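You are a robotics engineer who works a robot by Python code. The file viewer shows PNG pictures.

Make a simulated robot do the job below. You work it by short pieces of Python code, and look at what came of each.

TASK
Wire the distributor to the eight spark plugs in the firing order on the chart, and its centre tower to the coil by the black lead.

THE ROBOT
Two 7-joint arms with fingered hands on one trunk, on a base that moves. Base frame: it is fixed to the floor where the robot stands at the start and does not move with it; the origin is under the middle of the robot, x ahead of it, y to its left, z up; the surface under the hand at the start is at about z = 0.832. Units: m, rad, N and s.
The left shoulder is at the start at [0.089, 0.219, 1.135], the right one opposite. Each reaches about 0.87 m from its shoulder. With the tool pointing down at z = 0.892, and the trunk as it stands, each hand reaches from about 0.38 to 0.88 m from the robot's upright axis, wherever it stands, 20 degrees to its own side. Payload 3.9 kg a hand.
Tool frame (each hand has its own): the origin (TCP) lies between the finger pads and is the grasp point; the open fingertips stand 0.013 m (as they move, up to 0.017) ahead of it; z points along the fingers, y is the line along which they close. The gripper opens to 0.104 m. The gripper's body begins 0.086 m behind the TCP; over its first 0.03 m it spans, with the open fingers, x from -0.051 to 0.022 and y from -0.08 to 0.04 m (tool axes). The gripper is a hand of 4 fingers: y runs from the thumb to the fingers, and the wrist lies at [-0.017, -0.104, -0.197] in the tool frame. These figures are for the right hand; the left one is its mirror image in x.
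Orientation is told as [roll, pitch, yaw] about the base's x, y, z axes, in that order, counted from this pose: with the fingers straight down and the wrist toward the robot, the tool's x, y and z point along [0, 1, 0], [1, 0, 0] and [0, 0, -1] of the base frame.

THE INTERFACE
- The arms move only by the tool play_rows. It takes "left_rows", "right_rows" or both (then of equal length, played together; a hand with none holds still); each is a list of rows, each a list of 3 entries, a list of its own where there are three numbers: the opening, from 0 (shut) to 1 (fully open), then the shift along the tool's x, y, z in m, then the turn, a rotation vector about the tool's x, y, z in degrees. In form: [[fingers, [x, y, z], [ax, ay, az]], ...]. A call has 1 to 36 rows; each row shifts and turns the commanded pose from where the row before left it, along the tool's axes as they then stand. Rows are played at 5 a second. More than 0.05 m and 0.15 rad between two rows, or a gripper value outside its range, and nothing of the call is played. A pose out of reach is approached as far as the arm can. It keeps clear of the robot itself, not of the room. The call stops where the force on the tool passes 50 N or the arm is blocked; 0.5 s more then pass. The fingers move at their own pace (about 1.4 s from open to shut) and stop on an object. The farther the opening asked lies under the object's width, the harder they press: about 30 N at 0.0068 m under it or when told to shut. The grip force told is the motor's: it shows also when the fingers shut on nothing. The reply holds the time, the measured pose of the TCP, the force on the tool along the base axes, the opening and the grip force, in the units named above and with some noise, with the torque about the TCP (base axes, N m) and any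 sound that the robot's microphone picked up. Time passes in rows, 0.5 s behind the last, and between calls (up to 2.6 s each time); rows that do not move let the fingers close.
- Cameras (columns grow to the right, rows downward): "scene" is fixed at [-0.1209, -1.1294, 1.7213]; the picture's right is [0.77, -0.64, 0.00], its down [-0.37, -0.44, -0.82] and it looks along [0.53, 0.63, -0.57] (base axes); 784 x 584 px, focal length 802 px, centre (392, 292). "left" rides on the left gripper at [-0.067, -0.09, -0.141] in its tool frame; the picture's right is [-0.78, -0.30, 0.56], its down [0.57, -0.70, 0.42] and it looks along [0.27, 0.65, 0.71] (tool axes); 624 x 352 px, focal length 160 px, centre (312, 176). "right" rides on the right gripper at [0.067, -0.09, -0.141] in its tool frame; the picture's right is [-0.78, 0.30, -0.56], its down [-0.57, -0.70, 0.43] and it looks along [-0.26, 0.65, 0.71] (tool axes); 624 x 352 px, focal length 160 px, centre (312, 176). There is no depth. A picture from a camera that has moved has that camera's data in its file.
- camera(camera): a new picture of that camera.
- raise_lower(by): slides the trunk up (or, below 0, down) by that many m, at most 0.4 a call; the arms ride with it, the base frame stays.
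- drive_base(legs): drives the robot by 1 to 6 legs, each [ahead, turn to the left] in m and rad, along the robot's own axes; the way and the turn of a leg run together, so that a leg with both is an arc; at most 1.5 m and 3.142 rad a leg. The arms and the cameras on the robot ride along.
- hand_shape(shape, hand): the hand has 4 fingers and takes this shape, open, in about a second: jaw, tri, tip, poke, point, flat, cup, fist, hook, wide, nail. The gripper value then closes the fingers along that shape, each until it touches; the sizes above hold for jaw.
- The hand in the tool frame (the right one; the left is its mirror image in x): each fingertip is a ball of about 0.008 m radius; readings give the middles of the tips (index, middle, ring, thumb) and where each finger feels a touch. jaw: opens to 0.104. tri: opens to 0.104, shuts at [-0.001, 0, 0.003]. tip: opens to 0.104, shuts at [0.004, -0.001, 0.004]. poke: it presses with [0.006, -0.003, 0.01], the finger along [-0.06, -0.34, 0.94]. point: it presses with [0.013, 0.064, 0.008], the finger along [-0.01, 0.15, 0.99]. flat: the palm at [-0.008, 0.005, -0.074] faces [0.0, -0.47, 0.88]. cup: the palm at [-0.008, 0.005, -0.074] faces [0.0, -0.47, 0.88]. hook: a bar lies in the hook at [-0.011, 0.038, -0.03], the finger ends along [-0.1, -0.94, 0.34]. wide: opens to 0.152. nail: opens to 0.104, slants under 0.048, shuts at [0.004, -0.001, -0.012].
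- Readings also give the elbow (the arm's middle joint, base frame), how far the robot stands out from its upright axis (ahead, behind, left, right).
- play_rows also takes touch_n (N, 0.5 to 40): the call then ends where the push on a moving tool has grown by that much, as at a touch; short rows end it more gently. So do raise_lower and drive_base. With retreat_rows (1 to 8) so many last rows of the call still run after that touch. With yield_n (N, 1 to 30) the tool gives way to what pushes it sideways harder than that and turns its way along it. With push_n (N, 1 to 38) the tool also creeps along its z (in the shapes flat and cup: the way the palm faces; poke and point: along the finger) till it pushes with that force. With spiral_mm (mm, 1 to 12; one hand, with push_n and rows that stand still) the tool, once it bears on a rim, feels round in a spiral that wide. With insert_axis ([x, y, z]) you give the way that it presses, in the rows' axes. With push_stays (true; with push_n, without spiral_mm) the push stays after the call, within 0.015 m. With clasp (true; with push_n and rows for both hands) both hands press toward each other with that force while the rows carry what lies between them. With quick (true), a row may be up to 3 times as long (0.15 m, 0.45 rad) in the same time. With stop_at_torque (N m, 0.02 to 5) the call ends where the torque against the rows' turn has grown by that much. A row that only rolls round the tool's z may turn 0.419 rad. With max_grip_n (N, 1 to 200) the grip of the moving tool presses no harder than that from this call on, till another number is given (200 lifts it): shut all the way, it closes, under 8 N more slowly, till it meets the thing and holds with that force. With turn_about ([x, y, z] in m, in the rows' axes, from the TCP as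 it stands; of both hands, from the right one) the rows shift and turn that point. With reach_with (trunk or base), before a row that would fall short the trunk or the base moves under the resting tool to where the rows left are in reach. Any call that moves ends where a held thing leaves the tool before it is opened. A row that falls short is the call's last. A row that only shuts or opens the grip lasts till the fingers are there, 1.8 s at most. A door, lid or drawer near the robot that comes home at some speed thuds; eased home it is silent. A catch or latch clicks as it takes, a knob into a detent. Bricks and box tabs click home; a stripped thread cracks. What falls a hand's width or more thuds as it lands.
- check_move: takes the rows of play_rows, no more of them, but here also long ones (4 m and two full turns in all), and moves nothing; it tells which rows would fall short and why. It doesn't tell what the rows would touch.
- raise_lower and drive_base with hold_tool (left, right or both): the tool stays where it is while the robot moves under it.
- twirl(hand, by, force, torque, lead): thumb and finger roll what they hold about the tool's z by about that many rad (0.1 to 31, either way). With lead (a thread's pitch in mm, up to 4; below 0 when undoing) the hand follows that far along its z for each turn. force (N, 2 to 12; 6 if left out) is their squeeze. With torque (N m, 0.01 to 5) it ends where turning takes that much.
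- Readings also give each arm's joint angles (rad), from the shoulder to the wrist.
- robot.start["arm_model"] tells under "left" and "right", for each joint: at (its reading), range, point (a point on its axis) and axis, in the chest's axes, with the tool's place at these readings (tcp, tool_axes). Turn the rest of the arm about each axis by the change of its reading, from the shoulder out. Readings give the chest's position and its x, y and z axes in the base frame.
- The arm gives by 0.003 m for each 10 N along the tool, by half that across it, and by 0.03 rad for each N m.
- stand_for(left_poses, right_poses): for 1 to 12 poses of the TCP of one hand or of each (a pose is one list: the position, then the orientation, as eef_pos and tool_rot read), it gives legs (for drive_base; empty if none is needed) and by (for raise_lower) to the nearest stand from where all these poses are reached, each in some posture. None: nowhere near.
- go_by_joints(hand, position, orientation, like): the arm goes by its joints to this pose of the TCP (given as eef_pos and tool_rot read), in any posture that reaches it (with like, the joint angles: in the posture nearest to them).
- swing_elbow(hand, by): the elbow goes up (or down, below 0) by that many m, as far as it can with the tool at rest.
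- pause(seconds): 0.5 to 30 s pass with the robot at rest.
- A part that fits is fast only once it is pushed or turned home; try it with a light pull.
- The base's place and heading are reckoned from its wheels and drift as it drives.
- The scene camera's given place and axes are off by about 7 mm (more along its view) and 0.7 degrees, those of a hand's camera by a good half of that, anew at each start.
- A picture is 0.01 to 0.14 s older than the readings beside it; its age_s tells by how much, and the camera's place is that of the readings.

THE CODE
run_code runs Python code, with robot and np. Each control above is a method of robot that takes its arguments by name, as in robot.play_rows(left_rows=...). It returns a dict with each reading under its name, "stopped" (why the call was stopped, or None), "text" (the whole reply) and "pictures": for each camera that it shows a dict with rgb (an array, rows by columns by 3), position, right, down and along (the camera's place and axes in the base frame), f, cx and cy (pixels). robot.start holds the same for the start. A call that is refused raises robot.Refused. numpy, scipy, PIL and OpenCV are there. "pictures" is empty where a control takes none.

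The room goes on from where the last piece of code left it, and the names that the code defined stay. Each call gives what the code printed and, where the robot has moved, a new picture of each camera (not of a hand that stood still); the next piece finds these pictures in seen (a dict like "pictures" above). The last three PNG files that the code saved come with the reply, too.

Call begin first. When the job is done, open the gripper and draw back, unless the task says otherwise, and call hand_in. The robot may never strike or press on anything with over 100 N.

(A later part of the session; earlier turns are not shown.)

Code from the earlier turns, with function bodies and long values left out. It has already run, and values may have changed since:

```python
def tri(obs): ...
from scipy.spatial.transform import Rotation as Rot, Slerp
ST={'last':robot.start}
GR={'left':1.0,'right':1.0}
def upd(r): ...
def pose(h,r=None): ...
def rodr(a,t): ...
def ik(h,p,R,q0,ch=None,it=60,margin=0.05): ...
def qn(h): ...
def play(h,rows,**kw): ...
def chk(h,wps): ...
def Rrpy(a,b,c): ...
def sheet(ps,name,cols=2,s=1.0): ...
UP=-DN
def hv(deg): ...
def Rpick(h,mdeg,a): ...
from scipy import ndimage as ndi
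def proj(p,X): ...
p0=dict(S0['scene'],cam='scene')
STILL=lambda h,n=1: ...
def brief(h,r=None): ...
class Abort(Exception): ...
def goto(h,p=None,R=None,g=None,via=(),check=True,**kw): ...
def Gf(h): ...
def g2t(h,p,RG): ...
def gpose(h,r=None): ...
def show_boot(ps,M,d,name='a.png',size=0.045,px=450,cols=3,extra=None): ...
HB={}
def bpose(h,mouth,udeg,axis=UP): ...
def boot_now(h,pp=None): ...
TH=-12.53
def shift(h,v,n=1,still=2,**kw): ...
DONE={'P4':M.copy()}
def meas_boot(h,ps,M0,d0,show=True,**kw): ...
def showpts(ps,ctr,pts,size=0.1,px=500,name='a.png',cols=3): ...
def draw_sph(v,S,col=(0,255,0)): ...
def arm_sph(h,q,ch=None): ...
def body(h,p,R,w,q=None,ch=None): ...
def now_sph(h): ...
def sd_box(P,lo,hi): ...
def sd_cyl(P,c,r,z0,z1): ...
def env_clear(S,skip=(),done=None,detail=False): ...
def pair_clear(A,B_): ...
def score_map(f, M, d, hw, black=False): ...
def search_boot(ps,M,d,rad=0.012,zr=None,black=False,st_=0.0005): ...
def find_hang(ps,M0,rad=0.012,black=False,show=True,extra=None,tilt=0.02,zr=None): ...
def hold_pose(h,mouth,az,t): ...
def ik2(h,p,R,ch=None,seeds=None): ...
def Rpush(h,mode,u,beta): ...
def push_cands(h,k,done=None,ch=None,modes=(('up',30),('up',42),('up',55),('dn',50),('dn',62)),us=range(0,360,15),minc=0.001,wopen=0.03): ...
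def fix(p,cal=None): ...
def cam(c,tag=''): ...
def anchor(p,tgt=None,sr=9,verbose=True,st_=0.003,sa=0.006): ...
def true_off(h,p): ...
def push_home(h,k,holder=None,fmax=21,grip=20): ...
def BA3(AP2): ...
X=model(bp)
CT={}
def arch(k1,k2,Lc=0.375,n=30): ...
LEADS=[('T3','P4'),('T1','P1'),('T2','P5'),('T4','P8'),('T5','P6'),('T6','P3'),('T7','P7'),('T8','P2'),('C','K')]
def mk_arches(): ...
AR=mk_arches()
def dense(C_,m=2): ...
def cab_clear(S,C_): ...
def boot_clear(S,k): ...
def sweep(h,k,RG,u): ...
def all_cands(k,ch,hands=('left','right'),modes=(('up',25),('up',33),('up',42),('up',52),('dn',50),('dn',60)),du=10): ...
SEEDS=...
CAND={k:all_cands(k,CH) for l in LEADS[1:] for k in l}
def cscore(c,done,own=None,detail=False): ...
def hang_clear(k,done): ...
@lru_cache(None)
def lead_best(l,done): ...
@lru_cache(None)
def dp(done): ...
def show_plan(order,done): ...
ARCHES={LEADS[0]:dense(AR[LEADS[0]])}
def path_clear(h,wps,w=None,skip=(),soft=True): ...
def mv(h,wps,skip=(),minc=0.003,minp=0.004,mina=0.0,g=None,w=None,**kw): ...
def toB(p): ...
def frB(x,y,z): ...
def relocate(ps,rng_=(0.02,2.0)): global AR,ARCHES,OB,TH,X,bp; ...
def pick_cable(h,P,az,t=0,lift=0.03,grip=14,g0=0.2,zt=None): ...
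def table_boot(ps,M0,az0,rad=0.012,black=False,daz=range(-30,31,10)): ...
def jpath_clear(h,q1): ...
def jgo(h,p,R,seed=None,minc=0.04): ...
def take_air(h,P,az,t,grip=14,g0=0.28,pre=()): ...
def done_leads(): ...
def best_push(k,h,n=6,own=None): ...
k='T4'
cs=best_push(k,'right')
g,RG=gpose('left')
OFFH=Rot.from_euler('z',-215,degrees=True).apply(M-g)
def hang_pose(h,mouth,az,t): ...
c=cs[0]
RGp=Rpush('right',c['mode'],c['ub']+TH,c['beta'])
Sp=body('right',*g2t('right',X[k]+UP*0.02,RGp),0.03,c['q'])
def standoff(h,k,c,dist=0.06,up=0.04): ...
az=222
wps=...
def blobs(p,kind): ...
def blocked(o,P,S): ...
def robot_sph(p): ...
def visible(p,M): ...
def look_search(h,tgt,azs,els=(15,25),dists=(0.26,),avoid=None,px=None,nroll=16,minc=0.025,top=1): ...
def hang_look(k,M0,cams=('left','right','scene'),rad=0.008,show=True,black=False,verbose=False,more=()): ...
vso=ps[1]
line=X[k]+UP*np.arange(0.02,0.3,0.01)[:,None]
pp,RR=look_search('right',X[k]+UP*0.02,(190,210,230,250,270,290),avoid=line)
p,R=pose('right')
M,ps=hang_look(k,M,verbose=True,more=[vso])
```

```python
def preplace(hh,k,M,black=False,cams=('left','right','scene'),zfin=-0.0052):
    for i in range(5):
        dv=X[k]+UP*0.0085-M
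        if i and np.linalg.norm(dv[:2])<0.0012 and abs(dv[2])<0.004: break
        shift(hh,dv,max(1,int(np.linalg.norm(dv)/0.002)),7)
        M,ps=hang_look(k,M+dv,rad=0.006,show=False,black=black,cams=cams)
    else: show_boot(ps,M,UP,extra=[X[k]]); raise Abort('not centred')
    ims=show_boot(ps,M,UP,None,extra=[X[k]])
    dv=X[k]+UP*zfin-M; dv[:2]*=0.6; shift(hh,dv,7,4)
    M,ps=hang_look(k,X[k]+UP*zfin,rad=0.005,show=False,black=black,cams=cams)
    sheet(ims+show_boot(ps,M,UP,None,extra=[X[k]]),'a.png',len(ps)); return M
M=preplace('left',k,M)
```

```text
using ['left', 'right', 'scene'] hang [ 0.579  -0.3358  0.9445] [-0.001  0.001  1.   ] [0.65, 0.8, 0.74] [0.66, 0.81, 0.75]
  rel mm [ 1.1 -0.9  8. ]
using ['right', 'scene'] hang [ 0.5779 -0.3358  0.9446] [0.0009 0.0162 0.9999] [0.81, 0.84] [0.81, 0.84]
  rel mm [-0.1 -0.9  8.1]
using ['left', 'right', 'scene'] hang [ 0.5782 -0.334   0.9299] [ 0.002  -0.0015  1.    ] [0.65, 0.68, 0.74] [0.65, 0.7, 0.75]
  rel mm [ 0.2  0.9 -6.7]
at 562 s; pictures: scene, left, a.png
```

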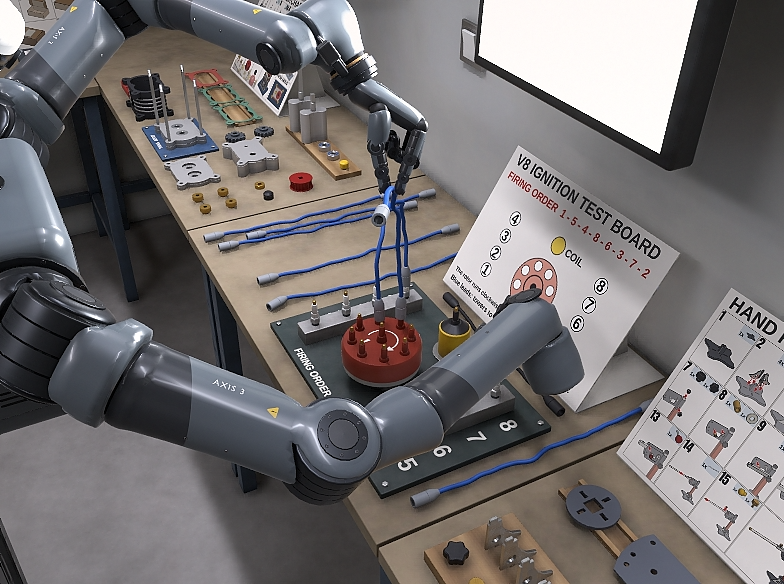

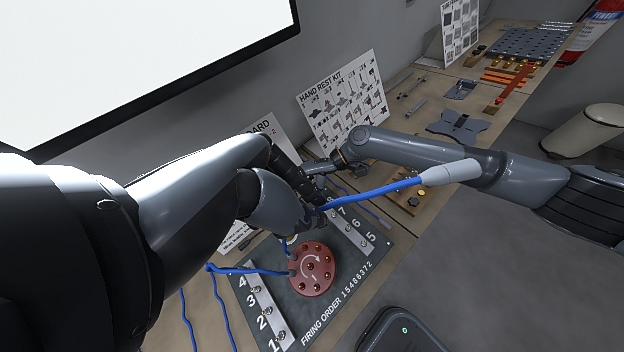

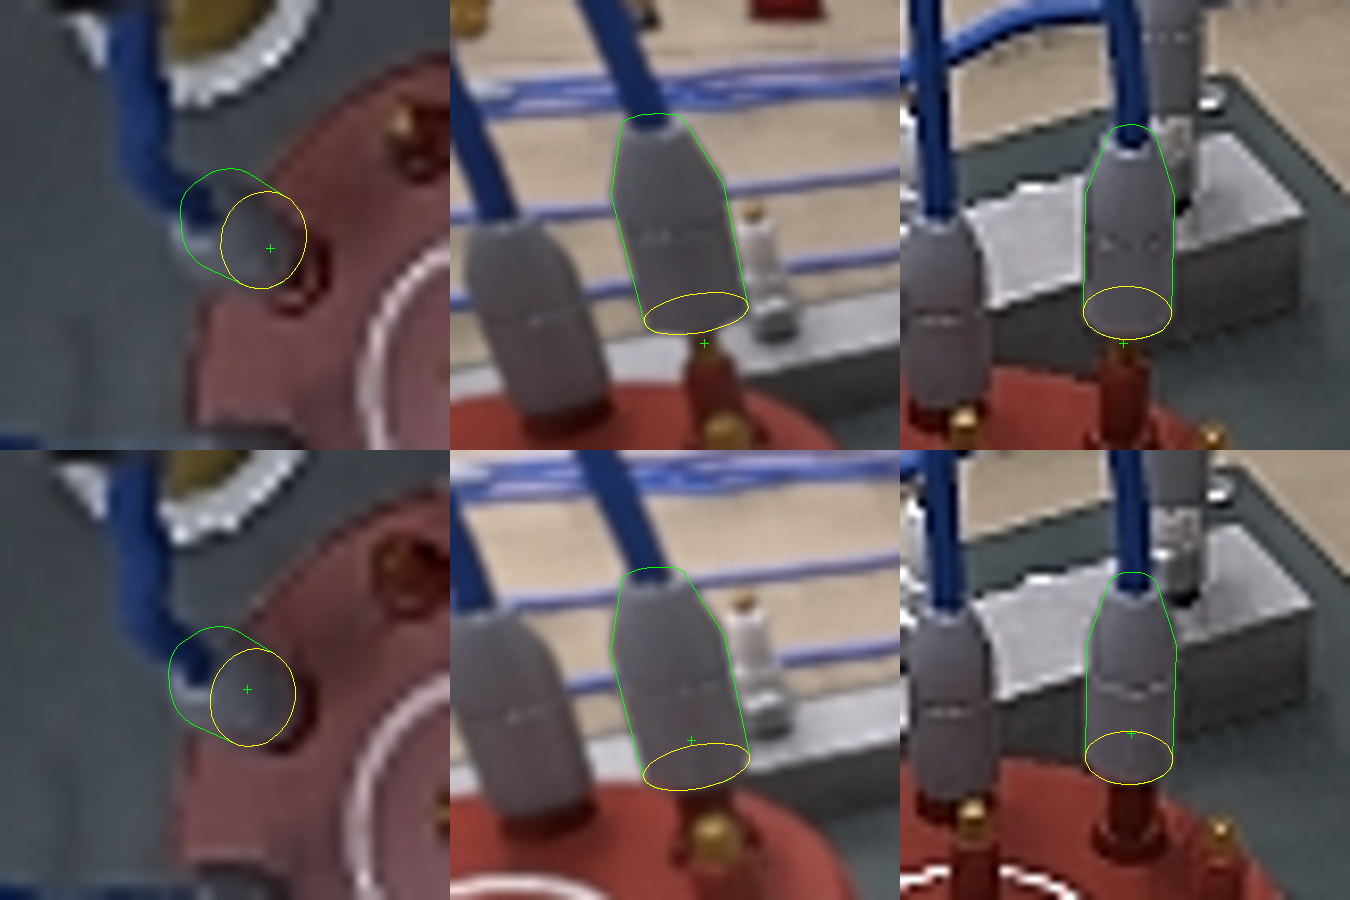

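```python
def approach(h,k,c,pre=(),zp=0.0190,g=0.27,mina=-0.004,minc=0.001):
    u=c['ub']+TH; RG=Rpush(h,c['mode'],u,c['beta'])
    mv(h,list(pre)+[g2t(h,X[k]+hv(u)*0.06+UP*0.045,RG),g2t(h,X[k]+hv(u)*0.028+UP*(zp+0.008),RG)],g=g,skip=(k,),mina=mina,minc=minc,step=0.02,exact=True)
    mv(h,[g2t(h,X[k]+UP*zp,RG)],skip=(k,),mina=mina,minc=minc,minp=0.0,step=0.004,exact=True,touch_n=4)
    ps=[anchor(cam(n),X[k],verbose=(n==h)) for n in (h,'left' if h=='right' else 'right','scene')]
    g_=gpose(h)[0]; print('pinch rel',((g_-X[k])*1000).round(1),((g_+true_off(h,ps[0])-X[k])*1000).round(1),ST['last'].get(h+'_touch'))
    showpts(ps,X[k]+UP*0.015,[X[k],g_],0.05); return ps
def push_home(h,k,holder=None,fmax=22,grip=20,stop_mm=None):
    GR[h]=0.0
    r=play(h,STILL(h,4),max_grip_n=grip); print('closed',r[h+'_grip_width'],r.get(h+'_touch'),r.get(h+'_mean force'))
    if not 0.009<r[h+'_grip_width']<0.018: raise Abort('grip width')
    if holder: shift(holder,[0,0,-0.010],2,0)
    z0=gpose(h)[0][2]; snap=False; F=np.array(r.get(h+'_mean force',[0,0,0])); log=[]; after=0
    for i in range(28):
        dz=0.003 if i<3 and F[2]<7 else 0.0015
        lat=np.clip(F[:2]*0.0003*(np.abs(F[:2])>1.0),-0.0007,0.0007)
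        r=shift(h,[lat[0],lat[1],-dz],2,3); F=np.array(r.get(h+'_mean force',r[h+'_force'])); tr=z0-gpose(h)[0][2]
        log.append(f"{tr*1000:.1f}mm/{F[2]:.0f}N{' '+str(r['heard']) if r.get('heard') else ''}{' '+r['stopped'] if r['stopped'] else ''}")
        if snap: after+=1
        if 'snap' in str(r.get('heard','')): snap=True
        if stop_mm and (tr*1000>stop_mm or F[2]>7): break
        if snap and after>=2 and (F[2]>17 or after>=6): break
        if r['stopped'] or F[2]>fmax or tr>0.024 or r[h+'_grip_width']<0.008: break
    print(', '.join(log)); print('F',F,'w',r[h+'_grip_width'],'touch',r.get(h+'_touch'))
    for _ in range(3):
        if F[2]<2.5: break
        r=shift(h,[0,0,min(0.009,F[2]*0.00055)],3,3); F=np.array(r.get(h+'_mean force',r[h+'_force']))
    print('snap',snap,'unloaded',F)
    return snap
def release(h,k,c,g=0.26,dist=0.065,up=0.05):
    GR[h]=g; play(h,STILL(h,2)); u=c['ub']+TH; g_,RG=gpose(h)
    r=goto(h,*g2t(h,g_+hv(u)*dist+UP*up,RG),via=[g2t(h,g_+hv(u)*0.004+UP*0.010,RG),g2t(h,g_+hv(u)*0.028+UP*0.02,RG)],step=0.006,quiet=True,touch_n=5)
    if r['stopped']: raise Abort('release stopped')
pp,RR=standoff('right',k,c,0.10,0.08)
approach('right',k,c,pre=[(pp,RR)]);
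```

```text
right anchor mm [-0.2  0.5 -1.4] deg [-0.12  0.11 -0.12] n 10 rms 0.43
pinch rel [ 1.4 -0.6 20.2] [ 1.2 -0.1 18.8] None
at 571 s; pictures: scene, right, a.png
```

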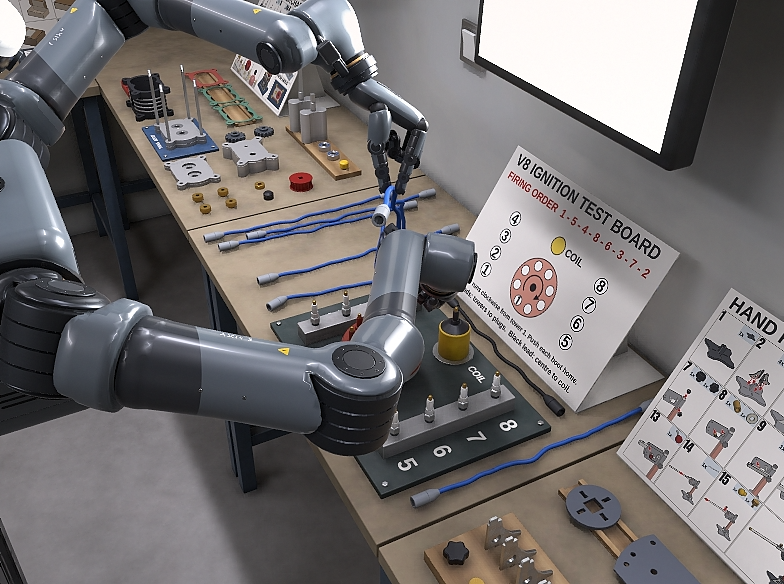

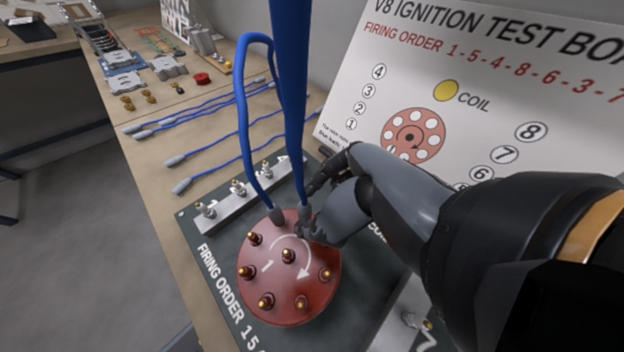

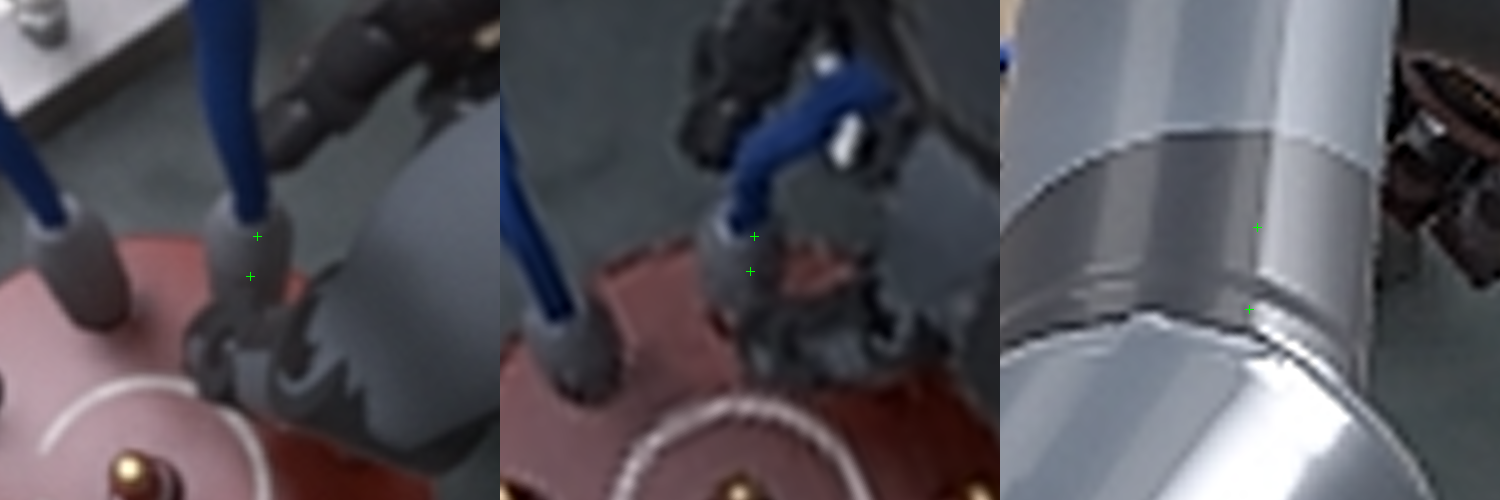

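```python
shift('right',[-0.001,0,0],1,1)
snap=push_home('right',k,'left')
if snap:
    release('right',k,c); DONE[k]=None
    pp,RR=look_search('right',X[k]+UP*0.0,(250,270,290),avoid=line); mv('right',[(pp,RR)],mina=0.005)
    M,ps=hang_look(k,X[k]-UP*0.019,rad=0.004); DONE[k]=M
```

```text
closed 0.0101 [[0.006, 0.0051, 0.0034], None, None, [-0.001, -0.0097, 0.0015]] [-0.22, -0.3, 0.12]
2.9mm/2N, 5.1mm/5N, 7.7mm/4N, 7.9mm/7N, 8.4mm/8N, 9.1mm/10N, 9.5mm/11N, 10.7mm/13N, 9.7mm/14N, 10.0mm/15N, 14.3mm/12N snap, 14.8mm/14N, 15.9mm/15N, 16.1mm/17N
F [-1.06 -0.42 17.07] w 0.0108 touch [[0.007, 0.0064, 0.0043], None, None, [0.0023, -0.0111, 0.0034]]
snap True unloaded [2.01 1.25 1.39]
[(250, 25, np.float64(0.0), 0.82), (270, 15, np.float64(0.0), 0.71), (270, 25, np.float64(0.0), 0.86), (250, 15, np.float64(0.0), 0.91), (250, 25, np.float64(0.0), 0.84)]
using ['left', 'right', 'scene'] hang [ 0.5789 -0.3334  0.9159] [ 0.0024 -0.001   1.    ] [0.65, 0.66, 0.67] [0.65, 0.67, 0.67]
  rel mm [  0.9   1.5 -20.6]
at 601 s; pictures: scene, right, left, a.png
```

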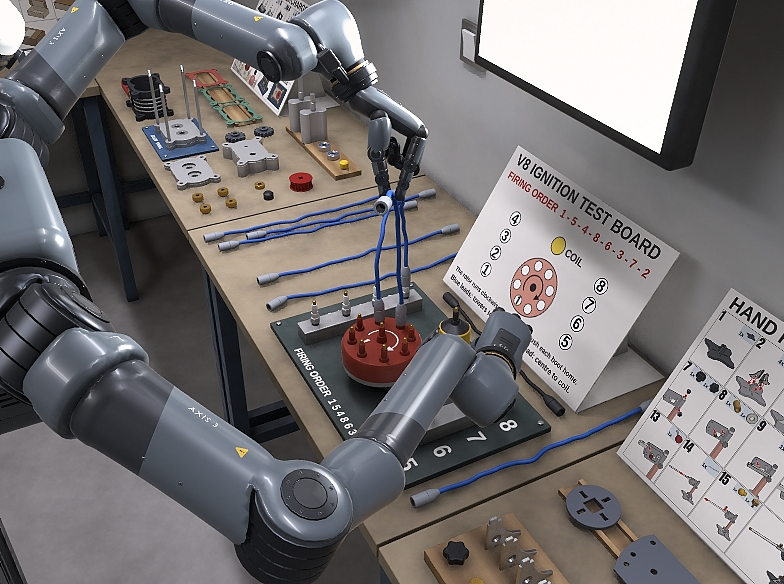

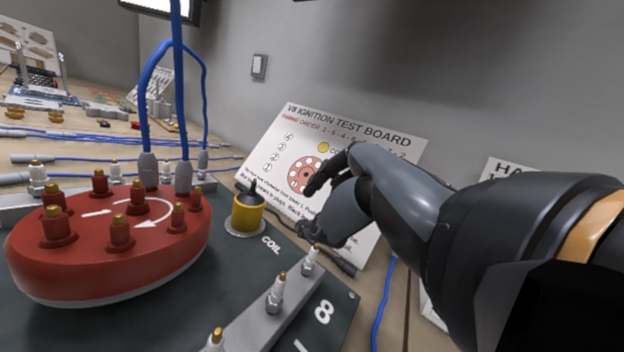

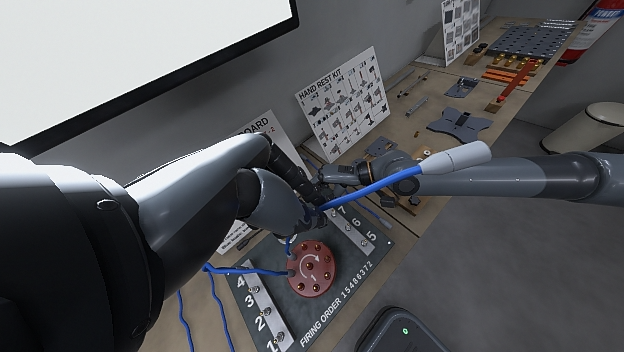

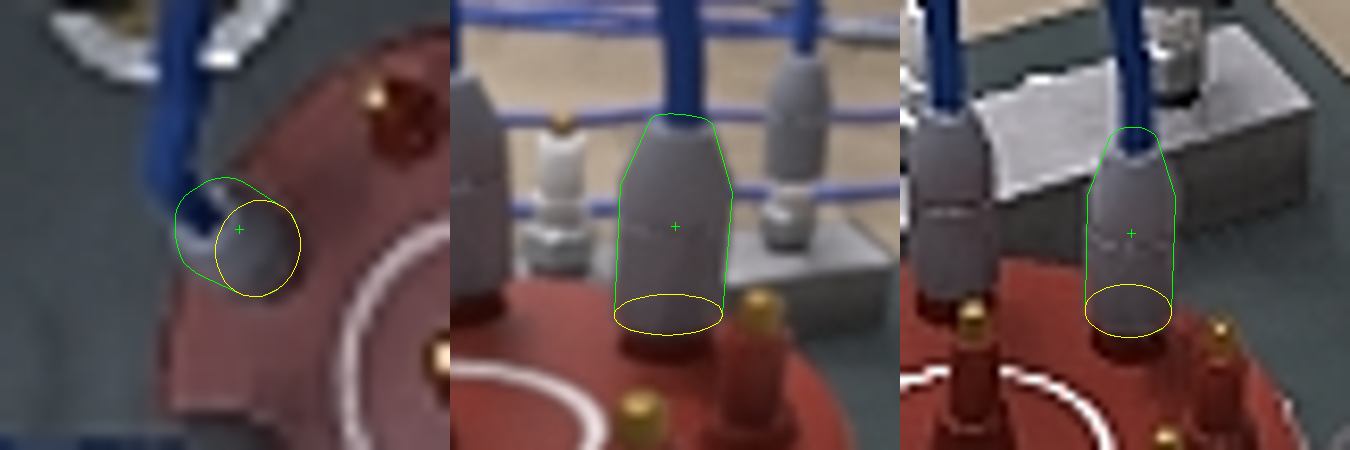

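```python
pl,pr,pc_=ps; fl=fix(pl)
def unit(v): return np.array(v)/np.linalg.norm(v)
Mm=tri([(fl,487,151),(fix(pc_),380,208)]); Jn=tri([(fl,422,166),(fix(pc_),385,200)]); print(Mm,Jn,np.linalg.norm(Mm-Jn))
M,d=meas_boot('left',[pl,pc_],Mm,Jn-Mm,rgs=(4,3,2,1.5))
k='P8'; print(np.degrees(np.arcsin(-HB['left'][1][2])))
csP=sorted([c for c in CAND[k] if c['h']=='right'],key=lambda c:-cscore(c,done_leads()))
for ub in range(150,260,15):
    pp,RR=bpose('left',X[k],ub+TH); mg,q=ik2('left',pp,RR,None,[qn('left')]+SEEDS['left']); S=body('left',pp,RR,0,q)
    best=sorted([(round(min(pair_clear(S,body('right',*g2t('right',X[k]+UP*0.02,Rpush('right',c['mode'],c['ub']+TH,c['beta'])),0.03,c['q'])),0.05),3),c['mode'],c['beta'],c['ub'],round(float(c['mg']),2)) for c in csP if c['mode']=='up' and cscore(c,done_leads())>0.006],reverse=True)[:2]
    print(ub,round(mg,2),q.round(1),env_clear(S),round(cab_clear(S,ARCHES[LEADS[0]]),3),round(cab_clear(S,dense(AR[('T4','P8')])[:30]),3),toB(pp).round(2),best)
```

```text
[ 0.4034 -0.491   1.2667] [ 0.4343 -0.4651  1.2561] 0.04166595571827059
mouth [ 0.4053 -0.4927  1.2627] axis [ 0.7068  0.6885 -0.1627] in tool [-0.1383 -0.0327  0.0141] [ 0.9419  0.1979 -0.2715]
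15.753451678317973
150 0.73 [ 1.   0.3 -1.   1.1 -0.6  0.4  0.3] (np.float64(0.028090493819075597), 'T4') -0.025 -0.013 [ 0.74 -0.39  1.05] [(np.float64(0.043), 'up', 52, 300, 0.77), (np.float64(0.042), 'up', 52, 290, 0.95)]
165 0.75 [ 1.   0.4 -1.   1.2 -1.1  0.   0.9] (np.float64(0.043976351116835996), 'T6') -0.004 0.003 [ 0.74 -0.38  1.05] [(np.float64(0.04), 'up', 52, 300, 0.77), (np.float64(0.034), 'up', 52, 290, 0.95)]
180 0.85 [ 1.4  0.4 -1.7  1.3 -0.6 -0.6  1.1] (np.float64(0.0484216244374982), 'T7') 0.037 0.028 [ 0.74 -0.38  1.05] [(np.float64(0.031), 'up', 52, 300, 0.77), (np.float64(0.022), 'up', 52, 290, 0.95)]
195 0.7 [ 1.6  0.3 -1.9  1.3 -0.2 -0.9  1. ] (np.float64(0.07329605784325947), 'T7') 0.081 0.041 [ 0.74 -0.37  1.05] [(np.float64(0.018), 'up', 52, 300, 0.77), (np.float64(0.01), 'up', 52, 290, 0.95)]
210 0.57 [ 1.6  0.2 -1.9  1.2  0.1 -1.2  1. ] (np.float64(0.07407834426991562), 'P5') 0.118 0.05 [ 0.74 -0.36  1.05] [(np.float64(0.005), 'up', 52, 300, 0.77), (np.float64(-0.002), 'up', 52, 290, 0.95)]
225 0.36 [ 1.7 -0.  -2.   1.   0.4 -1.3  0.9] (np.float64(0.0862276999224887), 'P5') 0.15 0.057 [ 0.74 -0.36  1.05] [(np.float64(-0.004), 'up', 52, 300, 0.77), (np.float64(-0.01), 'up', 52, 290, 0.95)]
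240 -0.0 [ 1.6 -0.4 -2.2  0.5  0.8 -1.4  0.8] (np.float64(0.10700029530249024), 'P6') 0.191 0.061 [ 0.73 -0.35  1.05] [(np.float64(-0.006), 'up', 33, 190, 0.37), (np.float64(-0.01), 'up', 33, 200, 0.4)]
255 -0.09 [ 1.7 -0.4 -2.4  0.5  1.2 -1.6  0.9] (np.float64(0.09441746620426844), 'rightstuff') 0.181 0.059 [ 0.73 -0.35  1.05] [(np.float64(0.0), 'up', 33, 190, 0.37), (np.float64(-0.004), 'up', 33, 200, 0.4)]
at 601 s; pictures: a.png
```

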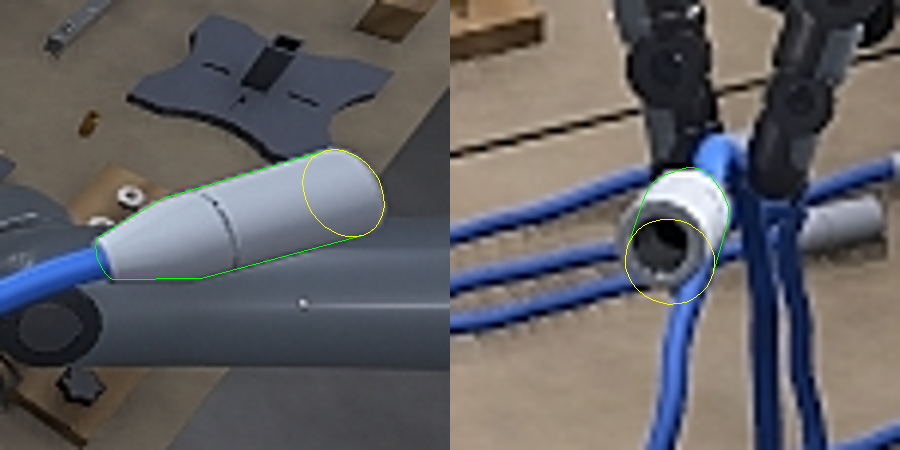

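```python
import inspect, types
g=globals()
ps=[cam(n) for n in ('scene','left','right')]
from PIL import Image
Image.fromarray(ps[0]['rgb']).resize((1176,876)).save('a.png')
Image.fromarray(ps[1]['rgb']).resize((1248,704)).save('b.png')
Image.fromarray(ps[2]['rgb']).resize((1248,704)).save('c.png')
brief('left'); brief('right'); print(toB(gpose('left')[0]),toB(gpose('right')[0]), boot_now('left'))
```

```text
left p=[0.5039, -0.4011, 1.2151] rpy=[-24.5   6.  -35.1] F=[0.17, 0.09, -1.27] w=0.0001 gf=13.4 q=[1.96, 1.03, -1.49, 1.9, 1.85, -0.86, 1.08] 
right p=[0.612, -0.4953, 0.9556] rpy=[ 26.1 -32.   11.6] F=[0.42, 0.0, 0.33] w=0.0287 gf=0.1 q=[0.66, 1.07, -0.85, 1.7, 1.78, -0.21, -0.2] 
[ 0.5769 -0.2894  1.2137] [ 0.7035 -0.349   0.954 ] (array([ 0.4053, -0.4927,  1.2627]), array([ 0.7068,  0.6885, -0.1627]))
at 601 s; pictures: a.png, b.png, c.png
```

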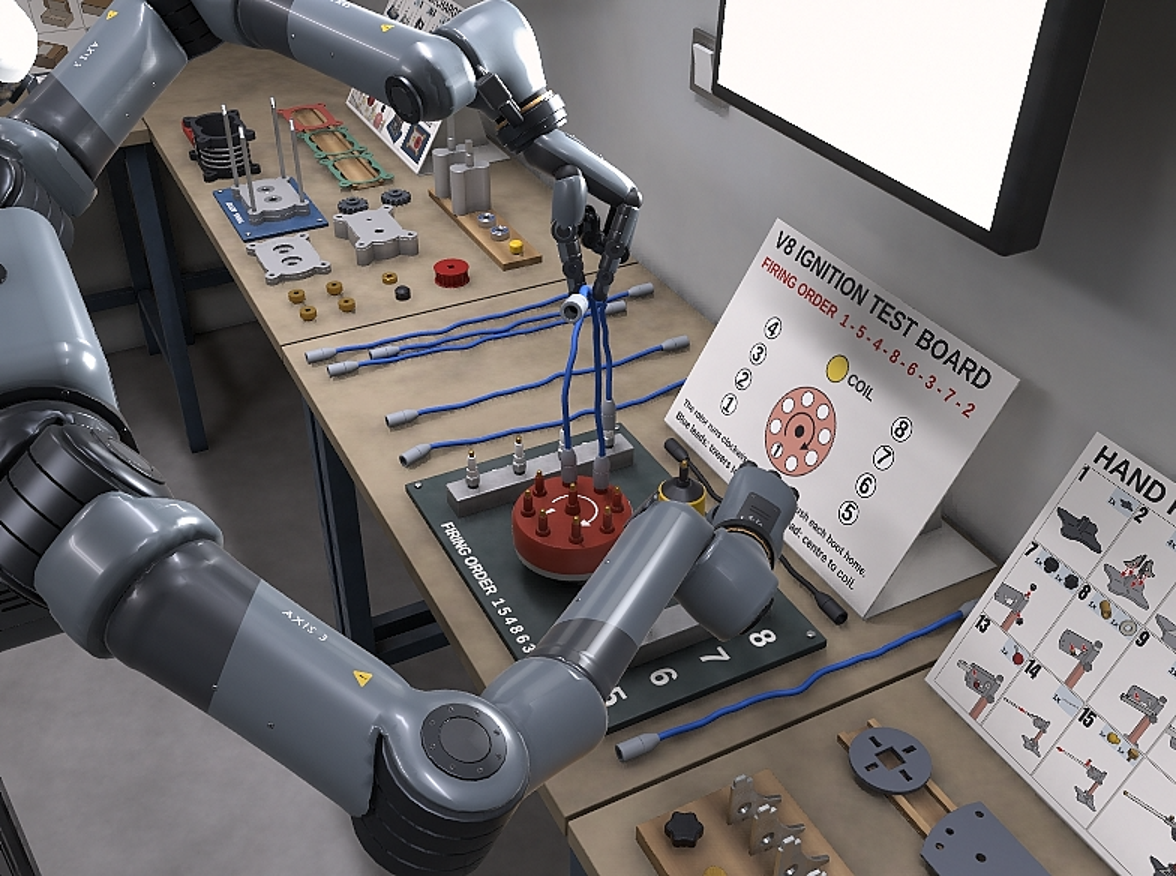

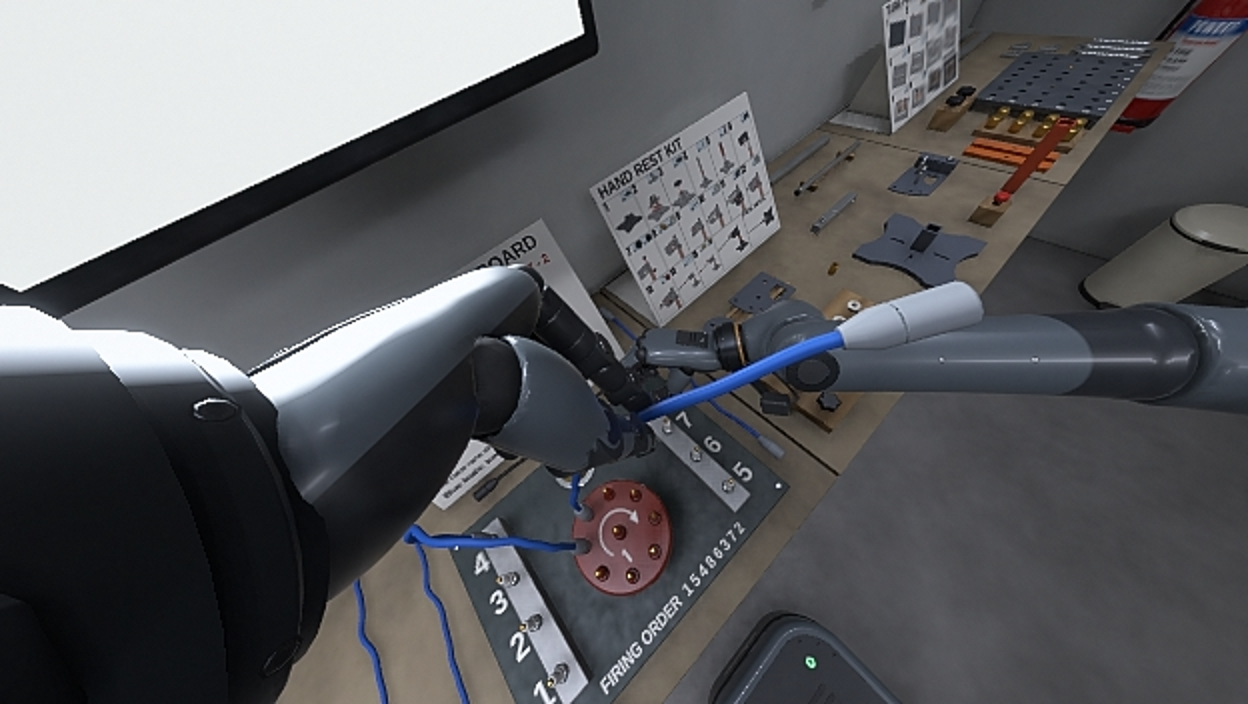

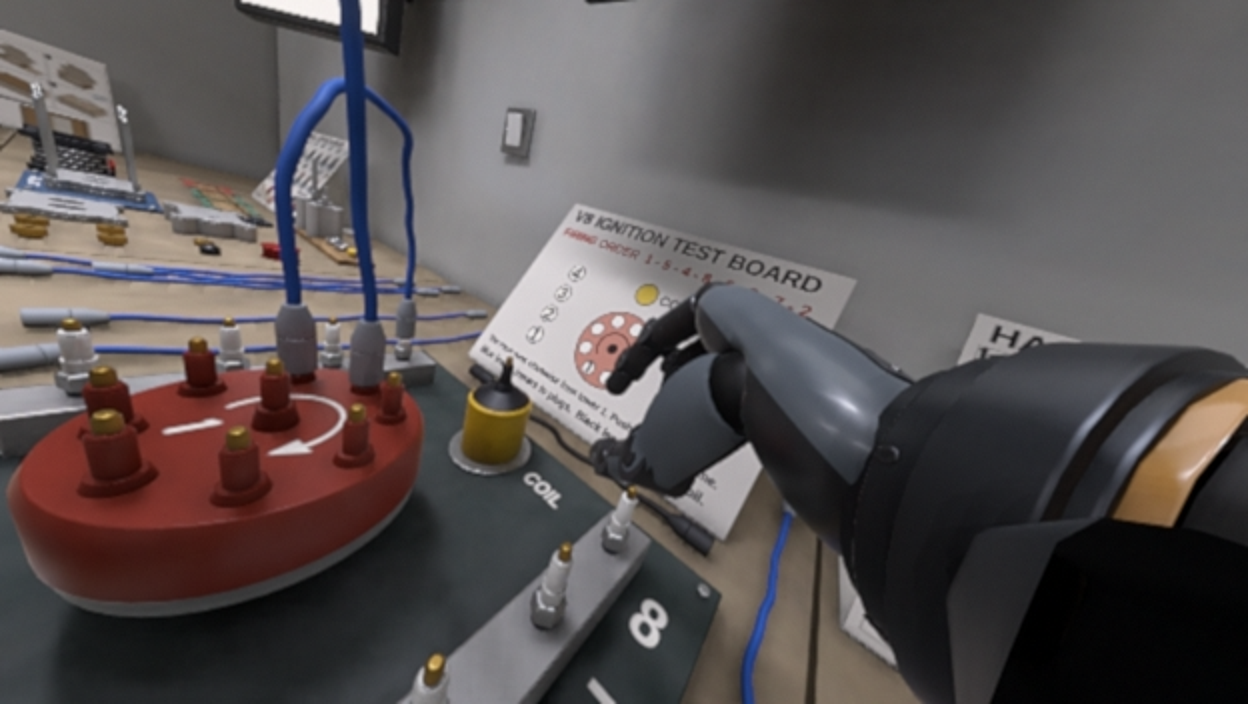

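```python
for c in csP[:6]: print(c['h'],c['mode'],c['beta'],c['ub'],round(c['mg'],2),c['q'].round(1),(np.array(cscore(c,done_leads(),('T4','P8'),True))*1000).round())
for ub in (165,180,195):
    p,R=bpose('left',X['P8']+UP*0.03,ub+TH); mg,q=ik2('left',p,R)
    S=body('left',p,R,0.001,q); print(ub,toB(p),round(mg,2),q.round(2),env_clear(S),cab_clear(S,ARCHES[('T3','P4')]),'cam',toB(p+R@CT['left'][0]))
    p,R=bpose('left',X['P8']-UP*0.02,ub+TH); mg,q=ik2('left',p,R)
    S=body('left',p,R,0.001,q); print('   low',env_clear(S),cab_clear(S,ARCHES[('T3','P4')]))
    for c in csP[:4]:
        u=c['ub']+TH; SR=sweep('right','P8',Rpush('right',c['mode'],u,c['beta']),u); SR=np.vstack([SR,arm_sph('right',c['q'])])
        print('      ',c['beta'],c['ub'],round(pair_clear(S,SR),3))
```

```text
right up 25 200 0.35 [ 0.6 -0.1 -0.3  1.3 -0.5 -1.6  2. ] [  0.  17.  54. -11.]
right up 25 210 0.42 [ 0.5  0.  -0.3  1.4 -0.4 -1.6  1.8] [ -1.  21.  76. -14.]
right up 25 220 0.5 [ 0.5  0.1 -0.4  1.5 -0.3 -1.5  1.7] [ -1.  24.  98. -13.]
right up 25 230 0.58 [ 0.5  0.2 -0.4  1.5 -0.1 -1.4  1.6] [  6.  24. 121.  -2.]
right up 25 240 0.66 [ 0.5  0.3 -0.4  1.6  0.  -1.4  1.4] [ 12.  25. 141.   8.]
right up 25 250 0.73 [ 0.5  0.4 -0.4  1.6  0.2 -1.3  1.3] [ 12.  23. 150.   8.]
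165 [ 0.7419 -0.3833  1.0771] 0.85 [ 1.1   0.45 -1.18  1.23 -0.89 -0.06  0.85] (np.float64(0.07363452622725425), 'T6') 0.008076715007726876 cam [ 0.6118 -0.2742  1.0379]
   low (np.float64(0.02445978897655231), 'T6') -0.005555047626820141
       25 200 -0.074
       25 210 -0.056
       25 220 -0.045
       25 230 -0.04
180 [ 0.7437 -0.3769  1.0771] 0.86 [ 1.47  0.49 -1.7   1.35 -0.48 -0.59  1.01] (np.float64(0.07672626163686744), 'T7') 0.050054337821691816 cam [ 0.5898 -0.3053  1.0379]
   low (np.float64(0.03064798144330069), 'T7') 0.03001585905563065
       25 200 -0.068
       25 210 -0.077
       25 220 -0.072
       25 230 -0.056
195 [ 0.7438 -0.3703  1.0771] 0.71 [ 1.62  0.36 -1.85  1.37 -0.12 -0.92  0.95] (np.float64(0.09566592155285195), 'T7') 0.09267538465303987 cam [ 0.5766 -0.3409  1.0379]
   low (np.float64(0.061165594574965676), 'T7') 0.07446949759449732
       25 200 -0.071
       25 210 -0.07
       25 220 -0.076
       25 230 -0.08
at 601 s; pictures: none, as the robot has not moved
```

```python
ub=185
p,R=bpose('left',X['P8']-UP*0.015,ub+TH); mg,q=ik2('left',p,R); SL=body('left',p,R,0.001,q)
res=[]
for c in CAND['P8']:
    if c['h']!='right' or c['mode']!='up': continue
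    u=c['ub']+TH; SR=sweep('right','P8',Rpush('right',c['mode'],u,c['beta']),u); SR=np.vstack([SR,arm_sph('right',c['q'])])
    res.append((round(pair_clear(SL,SR),3),c))
res.sort(key=lambda x:-x[0])
for pc,c in res[:14]: print(pc,c['beta'],c['ub'],round(c['mg'],2),c['q'].round(1),np.round(c['ec'][0],3),c['ec'][1],round(c['vc'],3))
```

```text
0.026 52 300 0.77 [ 0.9  0.5 -0.4  0.8  1.6 -1.2  0. ] 0.027 P7 0.015
0.018 52 290 0.95 [ 0.7  0.6 -0.4  1.1  1.5 -1.1  0.3] 0.025 P7 0.015
0.01 42 310 0.72 [ 1.   0.5 -0.5  0.8  1.6 -1.3 -0.2] 0.03 P7 0.014
0.01 52 280 1.07 [ 0.6  0.7 -0.4  1.4  1.4 -0.9  0.6] 0.024 P7 0.015
0.002 42 300 0.86 [ 0.8  0.6 -0.5  1.1  1.5 -1.1  0.1] 0.027 P7 0.014
0.001 52 270 1.01 [ 0.5  0.7 -0.4  1.5  1.1 -0.8  0.9] 0.022 P7 0.015
-0.001 33 320 0.7 [ 1.   0.5 -0.6  0.8  1.6 -1.3 -0.3] 0.033 P7 0.014
-0.003 42 290 0.97 [ 0.7  0.6 -0.5  1.3  1.3 -1.   0.4] 0.025 P7 0.014
-0.004 52 260 0.91 [ 0.4  0.6 -0.4  1.6  0.8 -0.8  1.1] 0.019 P7 0.015
-0.008 33 310 0.82 [ 0.9  0.6 -0.5  1.   1.5 -1.2 -0. ] 0.03 P7 0.014
-0.01 42 280 1.05 [ 0.6  0.6 -0.5  1.4  1.1 -1.   0.7] 0.023 P7 0.014
-0.01 52 250 0.85 [ 0.3  0.5 -0.4  1.7  0.5 -0.8  1.4] 0.018 P7 0.015
-0.012 25 330 0.69 [ 1.   0.5 -0.6  0.8  1.6 -1.3 -0.5] 0.037 P7 0.014
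-0.015 42 270 0.97 [ 0.5  0.6 -0.4  1.5  0.9 -0.9  0.9] 0.022 P7 0.014
at 601 s; pictures: none, as the robot has not moved
```

```python
c=res[0][1]; k='P8'
pn,Rn=pose('right'); ps_,Rs=standoff('right',k,c,0.09,0.05)
mv('right',[(pn+frB(0,-0.06,0.04)-frB(0,0,0),Rn),(ps_,Rs)],g=0.27)
brief('right')
p0l,R0l=pose('left'); p1,R1=bpose('left',X['P8']+UP*0.06,ub+TH)
print(toB(p0l),toB(p1),np.degrees(np.linalg.norm(Rot.from_matrix(R0l.T@R1).as_rotvec())))
print(path_clear('left',[(p1,R1)]))
rv=Rot.from_matrix(R0l.T@R1).as_rotvec()
for t in np.linspace(0,1,6):
    pp=p0l+(p1-p0l)*t; RR=R0l@Rot.from_rotvec(rv*t).as_matrix(); gp=pp+RR@Gf('left')[0]
    M_,d_=boot_now('left',(pp,RR)); print(round(t,1),toB(gp),np.linalg.norm(gp-X['T4']-UP*0.0225).round(3),toB(M_),d_)
print(chk('left',[(p1,R1)]).split('\n')[0])
```

```text
right hand would fall short: row 2 (row 2: the arm is stretched; short by 0.013 m and 0.14 rad; no clear posture reaches the last pose from here; it does with the base 0.1 m ahead and 0.0 to the left; it does with the tool turned by [-0.017, -0.332, -0.401] rad about the base axes; with reach_with the robot looks for a place from which the rows are in reach)
Traceback (most recent call last):
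  File "code98", line 3, in <module>
    mv('right',[(pn+frB(0,-0.06,0.04)-frB(0,0,0),Rn),(ps_,Rs)],g=0.27)
    ~~^^^^^^^^^^^^^^^^^^^^^^^^^^^^^^^^^^^^^^^^^^^^^^^^^^^^^^^^^^^^^^^^
  File "code67", line 20, in mv
    kw.setdefault('quiet',True); r=goto(h,*wps[-1],via=wps[:-1],g=g,**kw)
                                   ~~~~^^^^^^^^^^^^^^^^^^^^^^^^^^^^^^^^^^
  File "code16", line 8, in goto
    if 'every row' not in t: print(t.split('\n')[0]); raise Abort('reach')
                                                      ^^^^^^^^^^^^^^^^^^^^
Abort: reach
at 601 s; pictures: scene
```

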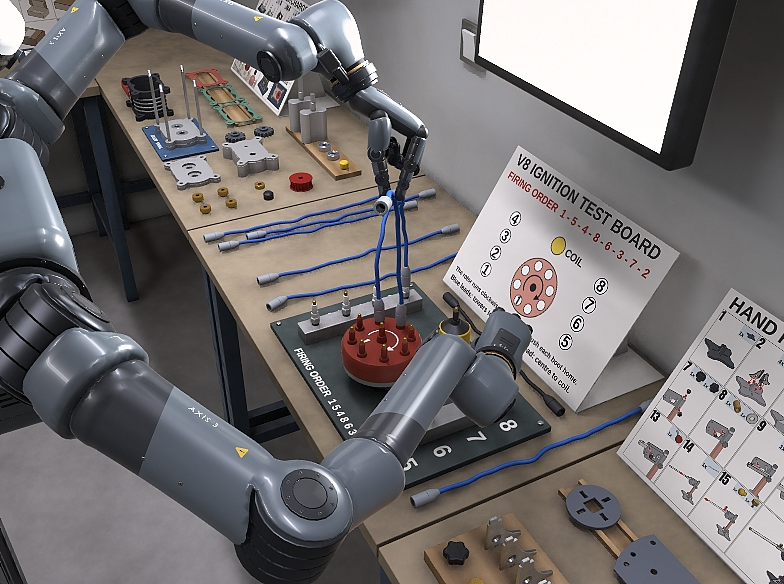

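```python
for ub in (170,175,180):
    p,R=bpose('left',X['P8']-UP*0.015,ub+TH); mg,q=ik2('left',p,R); SL=body('left',p,R,0.001,q)
    print('left',ub,round(cab_clear(SL,ARCHES[('T3','P4')]),3),env_clear(SL))
    for pc,c in res[:7]:
        u=c['ub']+TH; SR=sweep('right','P8',Rpush('right',c['mode'],u,c['beta']),u); SR=np.vstack([SR,arm_sph('right',c['q'])])
        print('   ',c['beta'],c['ub'],round(pair_clear(SL,SR),3),end='')
    print()
pn,Rn=pose('right')
for pc,c in res[:4]:
    for dist in (0.06,0.08):
        t=chk('right',[standoff('right',k,c,dist,0.045)]).split('\n')[0]; print(c['beta'],c['ub'],dist,t[:130],path_clear('right',[standoff('right',k,c,dist,0.045)]))
```

```text
left 170 -0.002 (np.float64(0.029416625038366787), 'T7')
    52 300 0.036    52 290 0.031    42 310 0.019    52 280 0.022    42 300 0.014    52 270 0.015    33 320 0.002
left 175 0.015 (np.float64(0.030328090322161248), 'T7')
    52 300 0.034    52 290 0.026    42 310 0.018    52 280 0.018    42 300 0.01    52 270 0.01    33 320 0.002
left 180 0.032 (np.float64(0.034948095425385045), 'T7')
    52 300 0.031    52 290 0.022    42 310 0.014    52 280 0.015    42 300 0.006    52 270 0.005    33 320 0.002
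52 300 0.06 right hand would fall short: row 1 (row 1: the arm is stretched; short by 0.005 m and 0.052 rad; the last pose is in reach with th (0.0283, 'P8', 0.1808, -0.01, 0.1939, 'T3')
52 300 0.08 right hand would fall short: row 1 (row 1: the arm is stretched; short by 0.014 m and 0.105 rad; no clear posture reaches the last (0.0279, 'P8', 0.1826, -0.03, 0.1967, 'T3')
52 290 0.06 every row is in reach (0.0297, 'P8', 0.1793, 0.87, 0.1942, 'T3')
52 290 0.08 every row is in reach (0.0291, 'P8', 0.1824, 0.79, 0.197, 'T3')
42 310 0.06 right hand would fall short: row 1 (row 1: the arm is stretched; short by 0.012 m and 0.105 rad; no clear posture reaches the last (0.0273, 'P8', 0.1705, -0.03, 0.1953, 'T3')
42 310 0.08 right hand would fall short: row 1 (row 1: the arm is stretched; short by 0.022 m and 0.14 rad; no clear posture reaches the last  (0.0266, 'P8', 0.1807, -0.04, 0.196, 'T3')
52 280 0.06 every row is in reach (0.0307, 'P8', 0.1776, 0.84, 0.1942, 'T3')
52 280 0.08 every row is in reach (0.0303, 'P8', 0.1818, 0.85, 0.1969, 'T3')
at 601 s; pictures: scene
```

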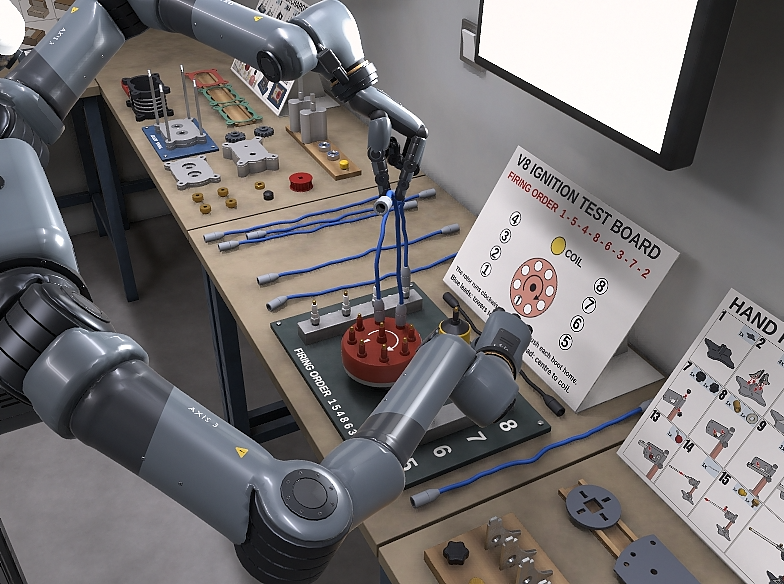

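```python
c=res[1][1]; ub=179; print(c['beta'],c['ub'])
mv('right',[standoff('right',k,c,0.08,0.045)],g=0.27)
brief('right')
p0l,R0l=pose('left'); p1,R1=bpose('left',X['P8']+UP*0.07,ub+TH)
print(toB(p0l),toB(p1),np.degrees(np.linalg.norm(Rot.from_matrix(R0l.T@R1).as_rotvec())))
print(path_clear('left',[(p1,R1)]))
rv=Rot.from_matrix(R0l.T@R1).as_rotvec()
for t in np.linspace(0,1,6):
    pp=p0l+(p1-p0l)*t; RR=R0l@Rot.from_rotvec(rv*t).as_matrix(); gp=pp+RR@Gf('left')[0]
    M_,d_=boot_now('left',(pp,RR)); print(round(t,1),toB(gp),np.linalg.norm(gp-X['T4']-UP*0.0225).round(3),toB(M_),d_, cab_clear(now_sph('right'),np.linspace(M_,gp,12)).round(3))
print(chk('left',[(p1,R1)]).split('\n')[0])
```

```text
52 290
right p=[0.6335, -0.6027, 0.9512] rpy=[51.2 10.8 -0.9] F=[-0.02, 0.05, -0.05] w=0.0287 gf=0.0 q=[1.02, 0.82, -0.81, 0.8, 2.08, -1.09, 0.03] 
[ 0.5796 -0.2852  1.2153] [ 0.7436 -0.3773  1.1171] 111.12374675756622
(0.1151, 'T7', 0.0983, 0.62, 0.0695, 'T3')
0.0 [ 0.5767 -0.2895  1.2138] 0.276 [ 0.5029 -0.396   1.2625] [ 0.7069  0.6889 -0.1601] 0.198
0.2 [ 0.6097 -0.3071  1.1927] 0.257 [ 0.512  -0.4051  1.1966] [0.8016 0.575  0.1636] 0.167
0.4 [ 0.6432 -0.3246  1.1717] 0.244 [ 0.5385 -0.404   1.1283] [0.7635 0.4266 0.4849] 0.158
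0.6 [ 0.6772 -0.3421  1.1513] 0.24 [ 0.5834 -0.3956  1.0648] [0.5983 0.2656 0.756 ] 0.161
0.8 [ 0.7115 -0.3596  1.1315] 0.243 [ 0.6449 -0.3839  1.0126] [0.3305 0.116  0.9366] 0.109
1.0 [ 0.7459 -0.3774  1.1122] 0.255 [ 0.7187 -0.3733  0.9766] [ 0. -0.  1.] 0.073
every row is in reach
at 604 s; pictures: scene, right
```

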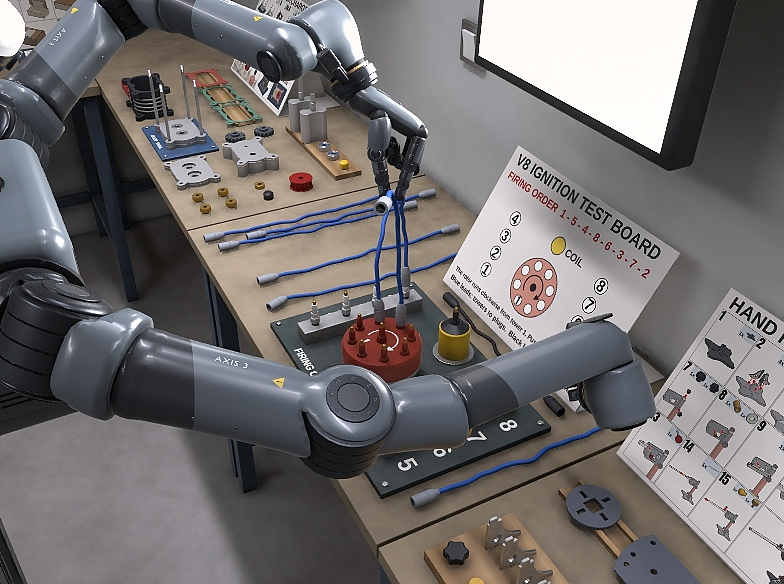

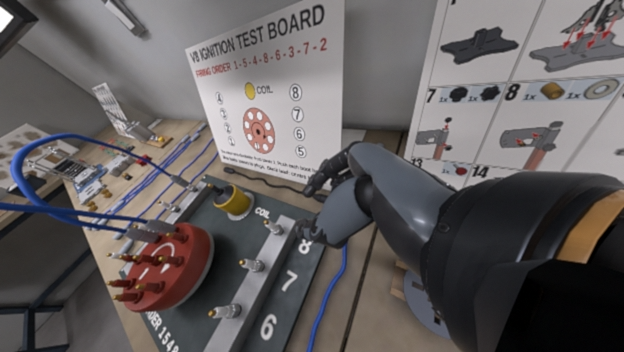

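```python
p1,R1=bpose('left',X['P8']+UP*0.045,ub+TH)
rv=Rot.from_matrix(R0l.T@R1).as_rotvec()
pm=p0l+(p1-p0l)*0.5-UP*0.015; Rm=R0l@Rot.from_rotvec(rv*0.5).as_matrix()
r=mv('left',[(p0l-UP*0.02,R0l),(pm,Rm)],step=0.015,astep=0.07,touch_n=4); brief('left')
psa=[cam(n) for n in ('left','right','scene')]
M_,d_=boot_now('left'); ims=show_boot(psa,M_,d_,None,size=0.08)
r=mv('left',[(p1,R1)],step=0.012,astep=0.07,touch_n=4); brief('left')
ps=[anchor(cam(n),X[k]) for n in ('left','right','scene')]
M_,d_=boot_now('left'); sheet(ims+show_boot(ps,M_,d_,None,size=0.08,extra=[X[k]]),'a.png',3)
```

```text
left p=[0.5735, -0.4636, 1.1391] rpy=[ 21.1 -17.6 -63.3] F=[-0.04, -0.57, -0.3] w=0.0001 gf=13.9 q=[1.91, 0.77, -1.78, 1.85, 0.73, -0.69, 1.15] 
left p=[0.6455, -0.5257, 1.0912] rpy=[ 74.1 -11.5 -99.9] F=[-0.27, 0.84, -0.72] w=0.0001 gf=14.0 q=[1.6, 0.5, -1.83, 1.36, -0.47, -0.59, 1.16] 
left no anchor
right anchor mm [-0.3 -0.4 -0.7] deg [ 0.16  0.03 -0.03] n 13 rms 0.24
scene anchor mm [0.1 0.  0.2] deg [-0.01  0.07 -0.01] n 10 rms 0.21
at 615 s; pictures: scene, left, a.png
```

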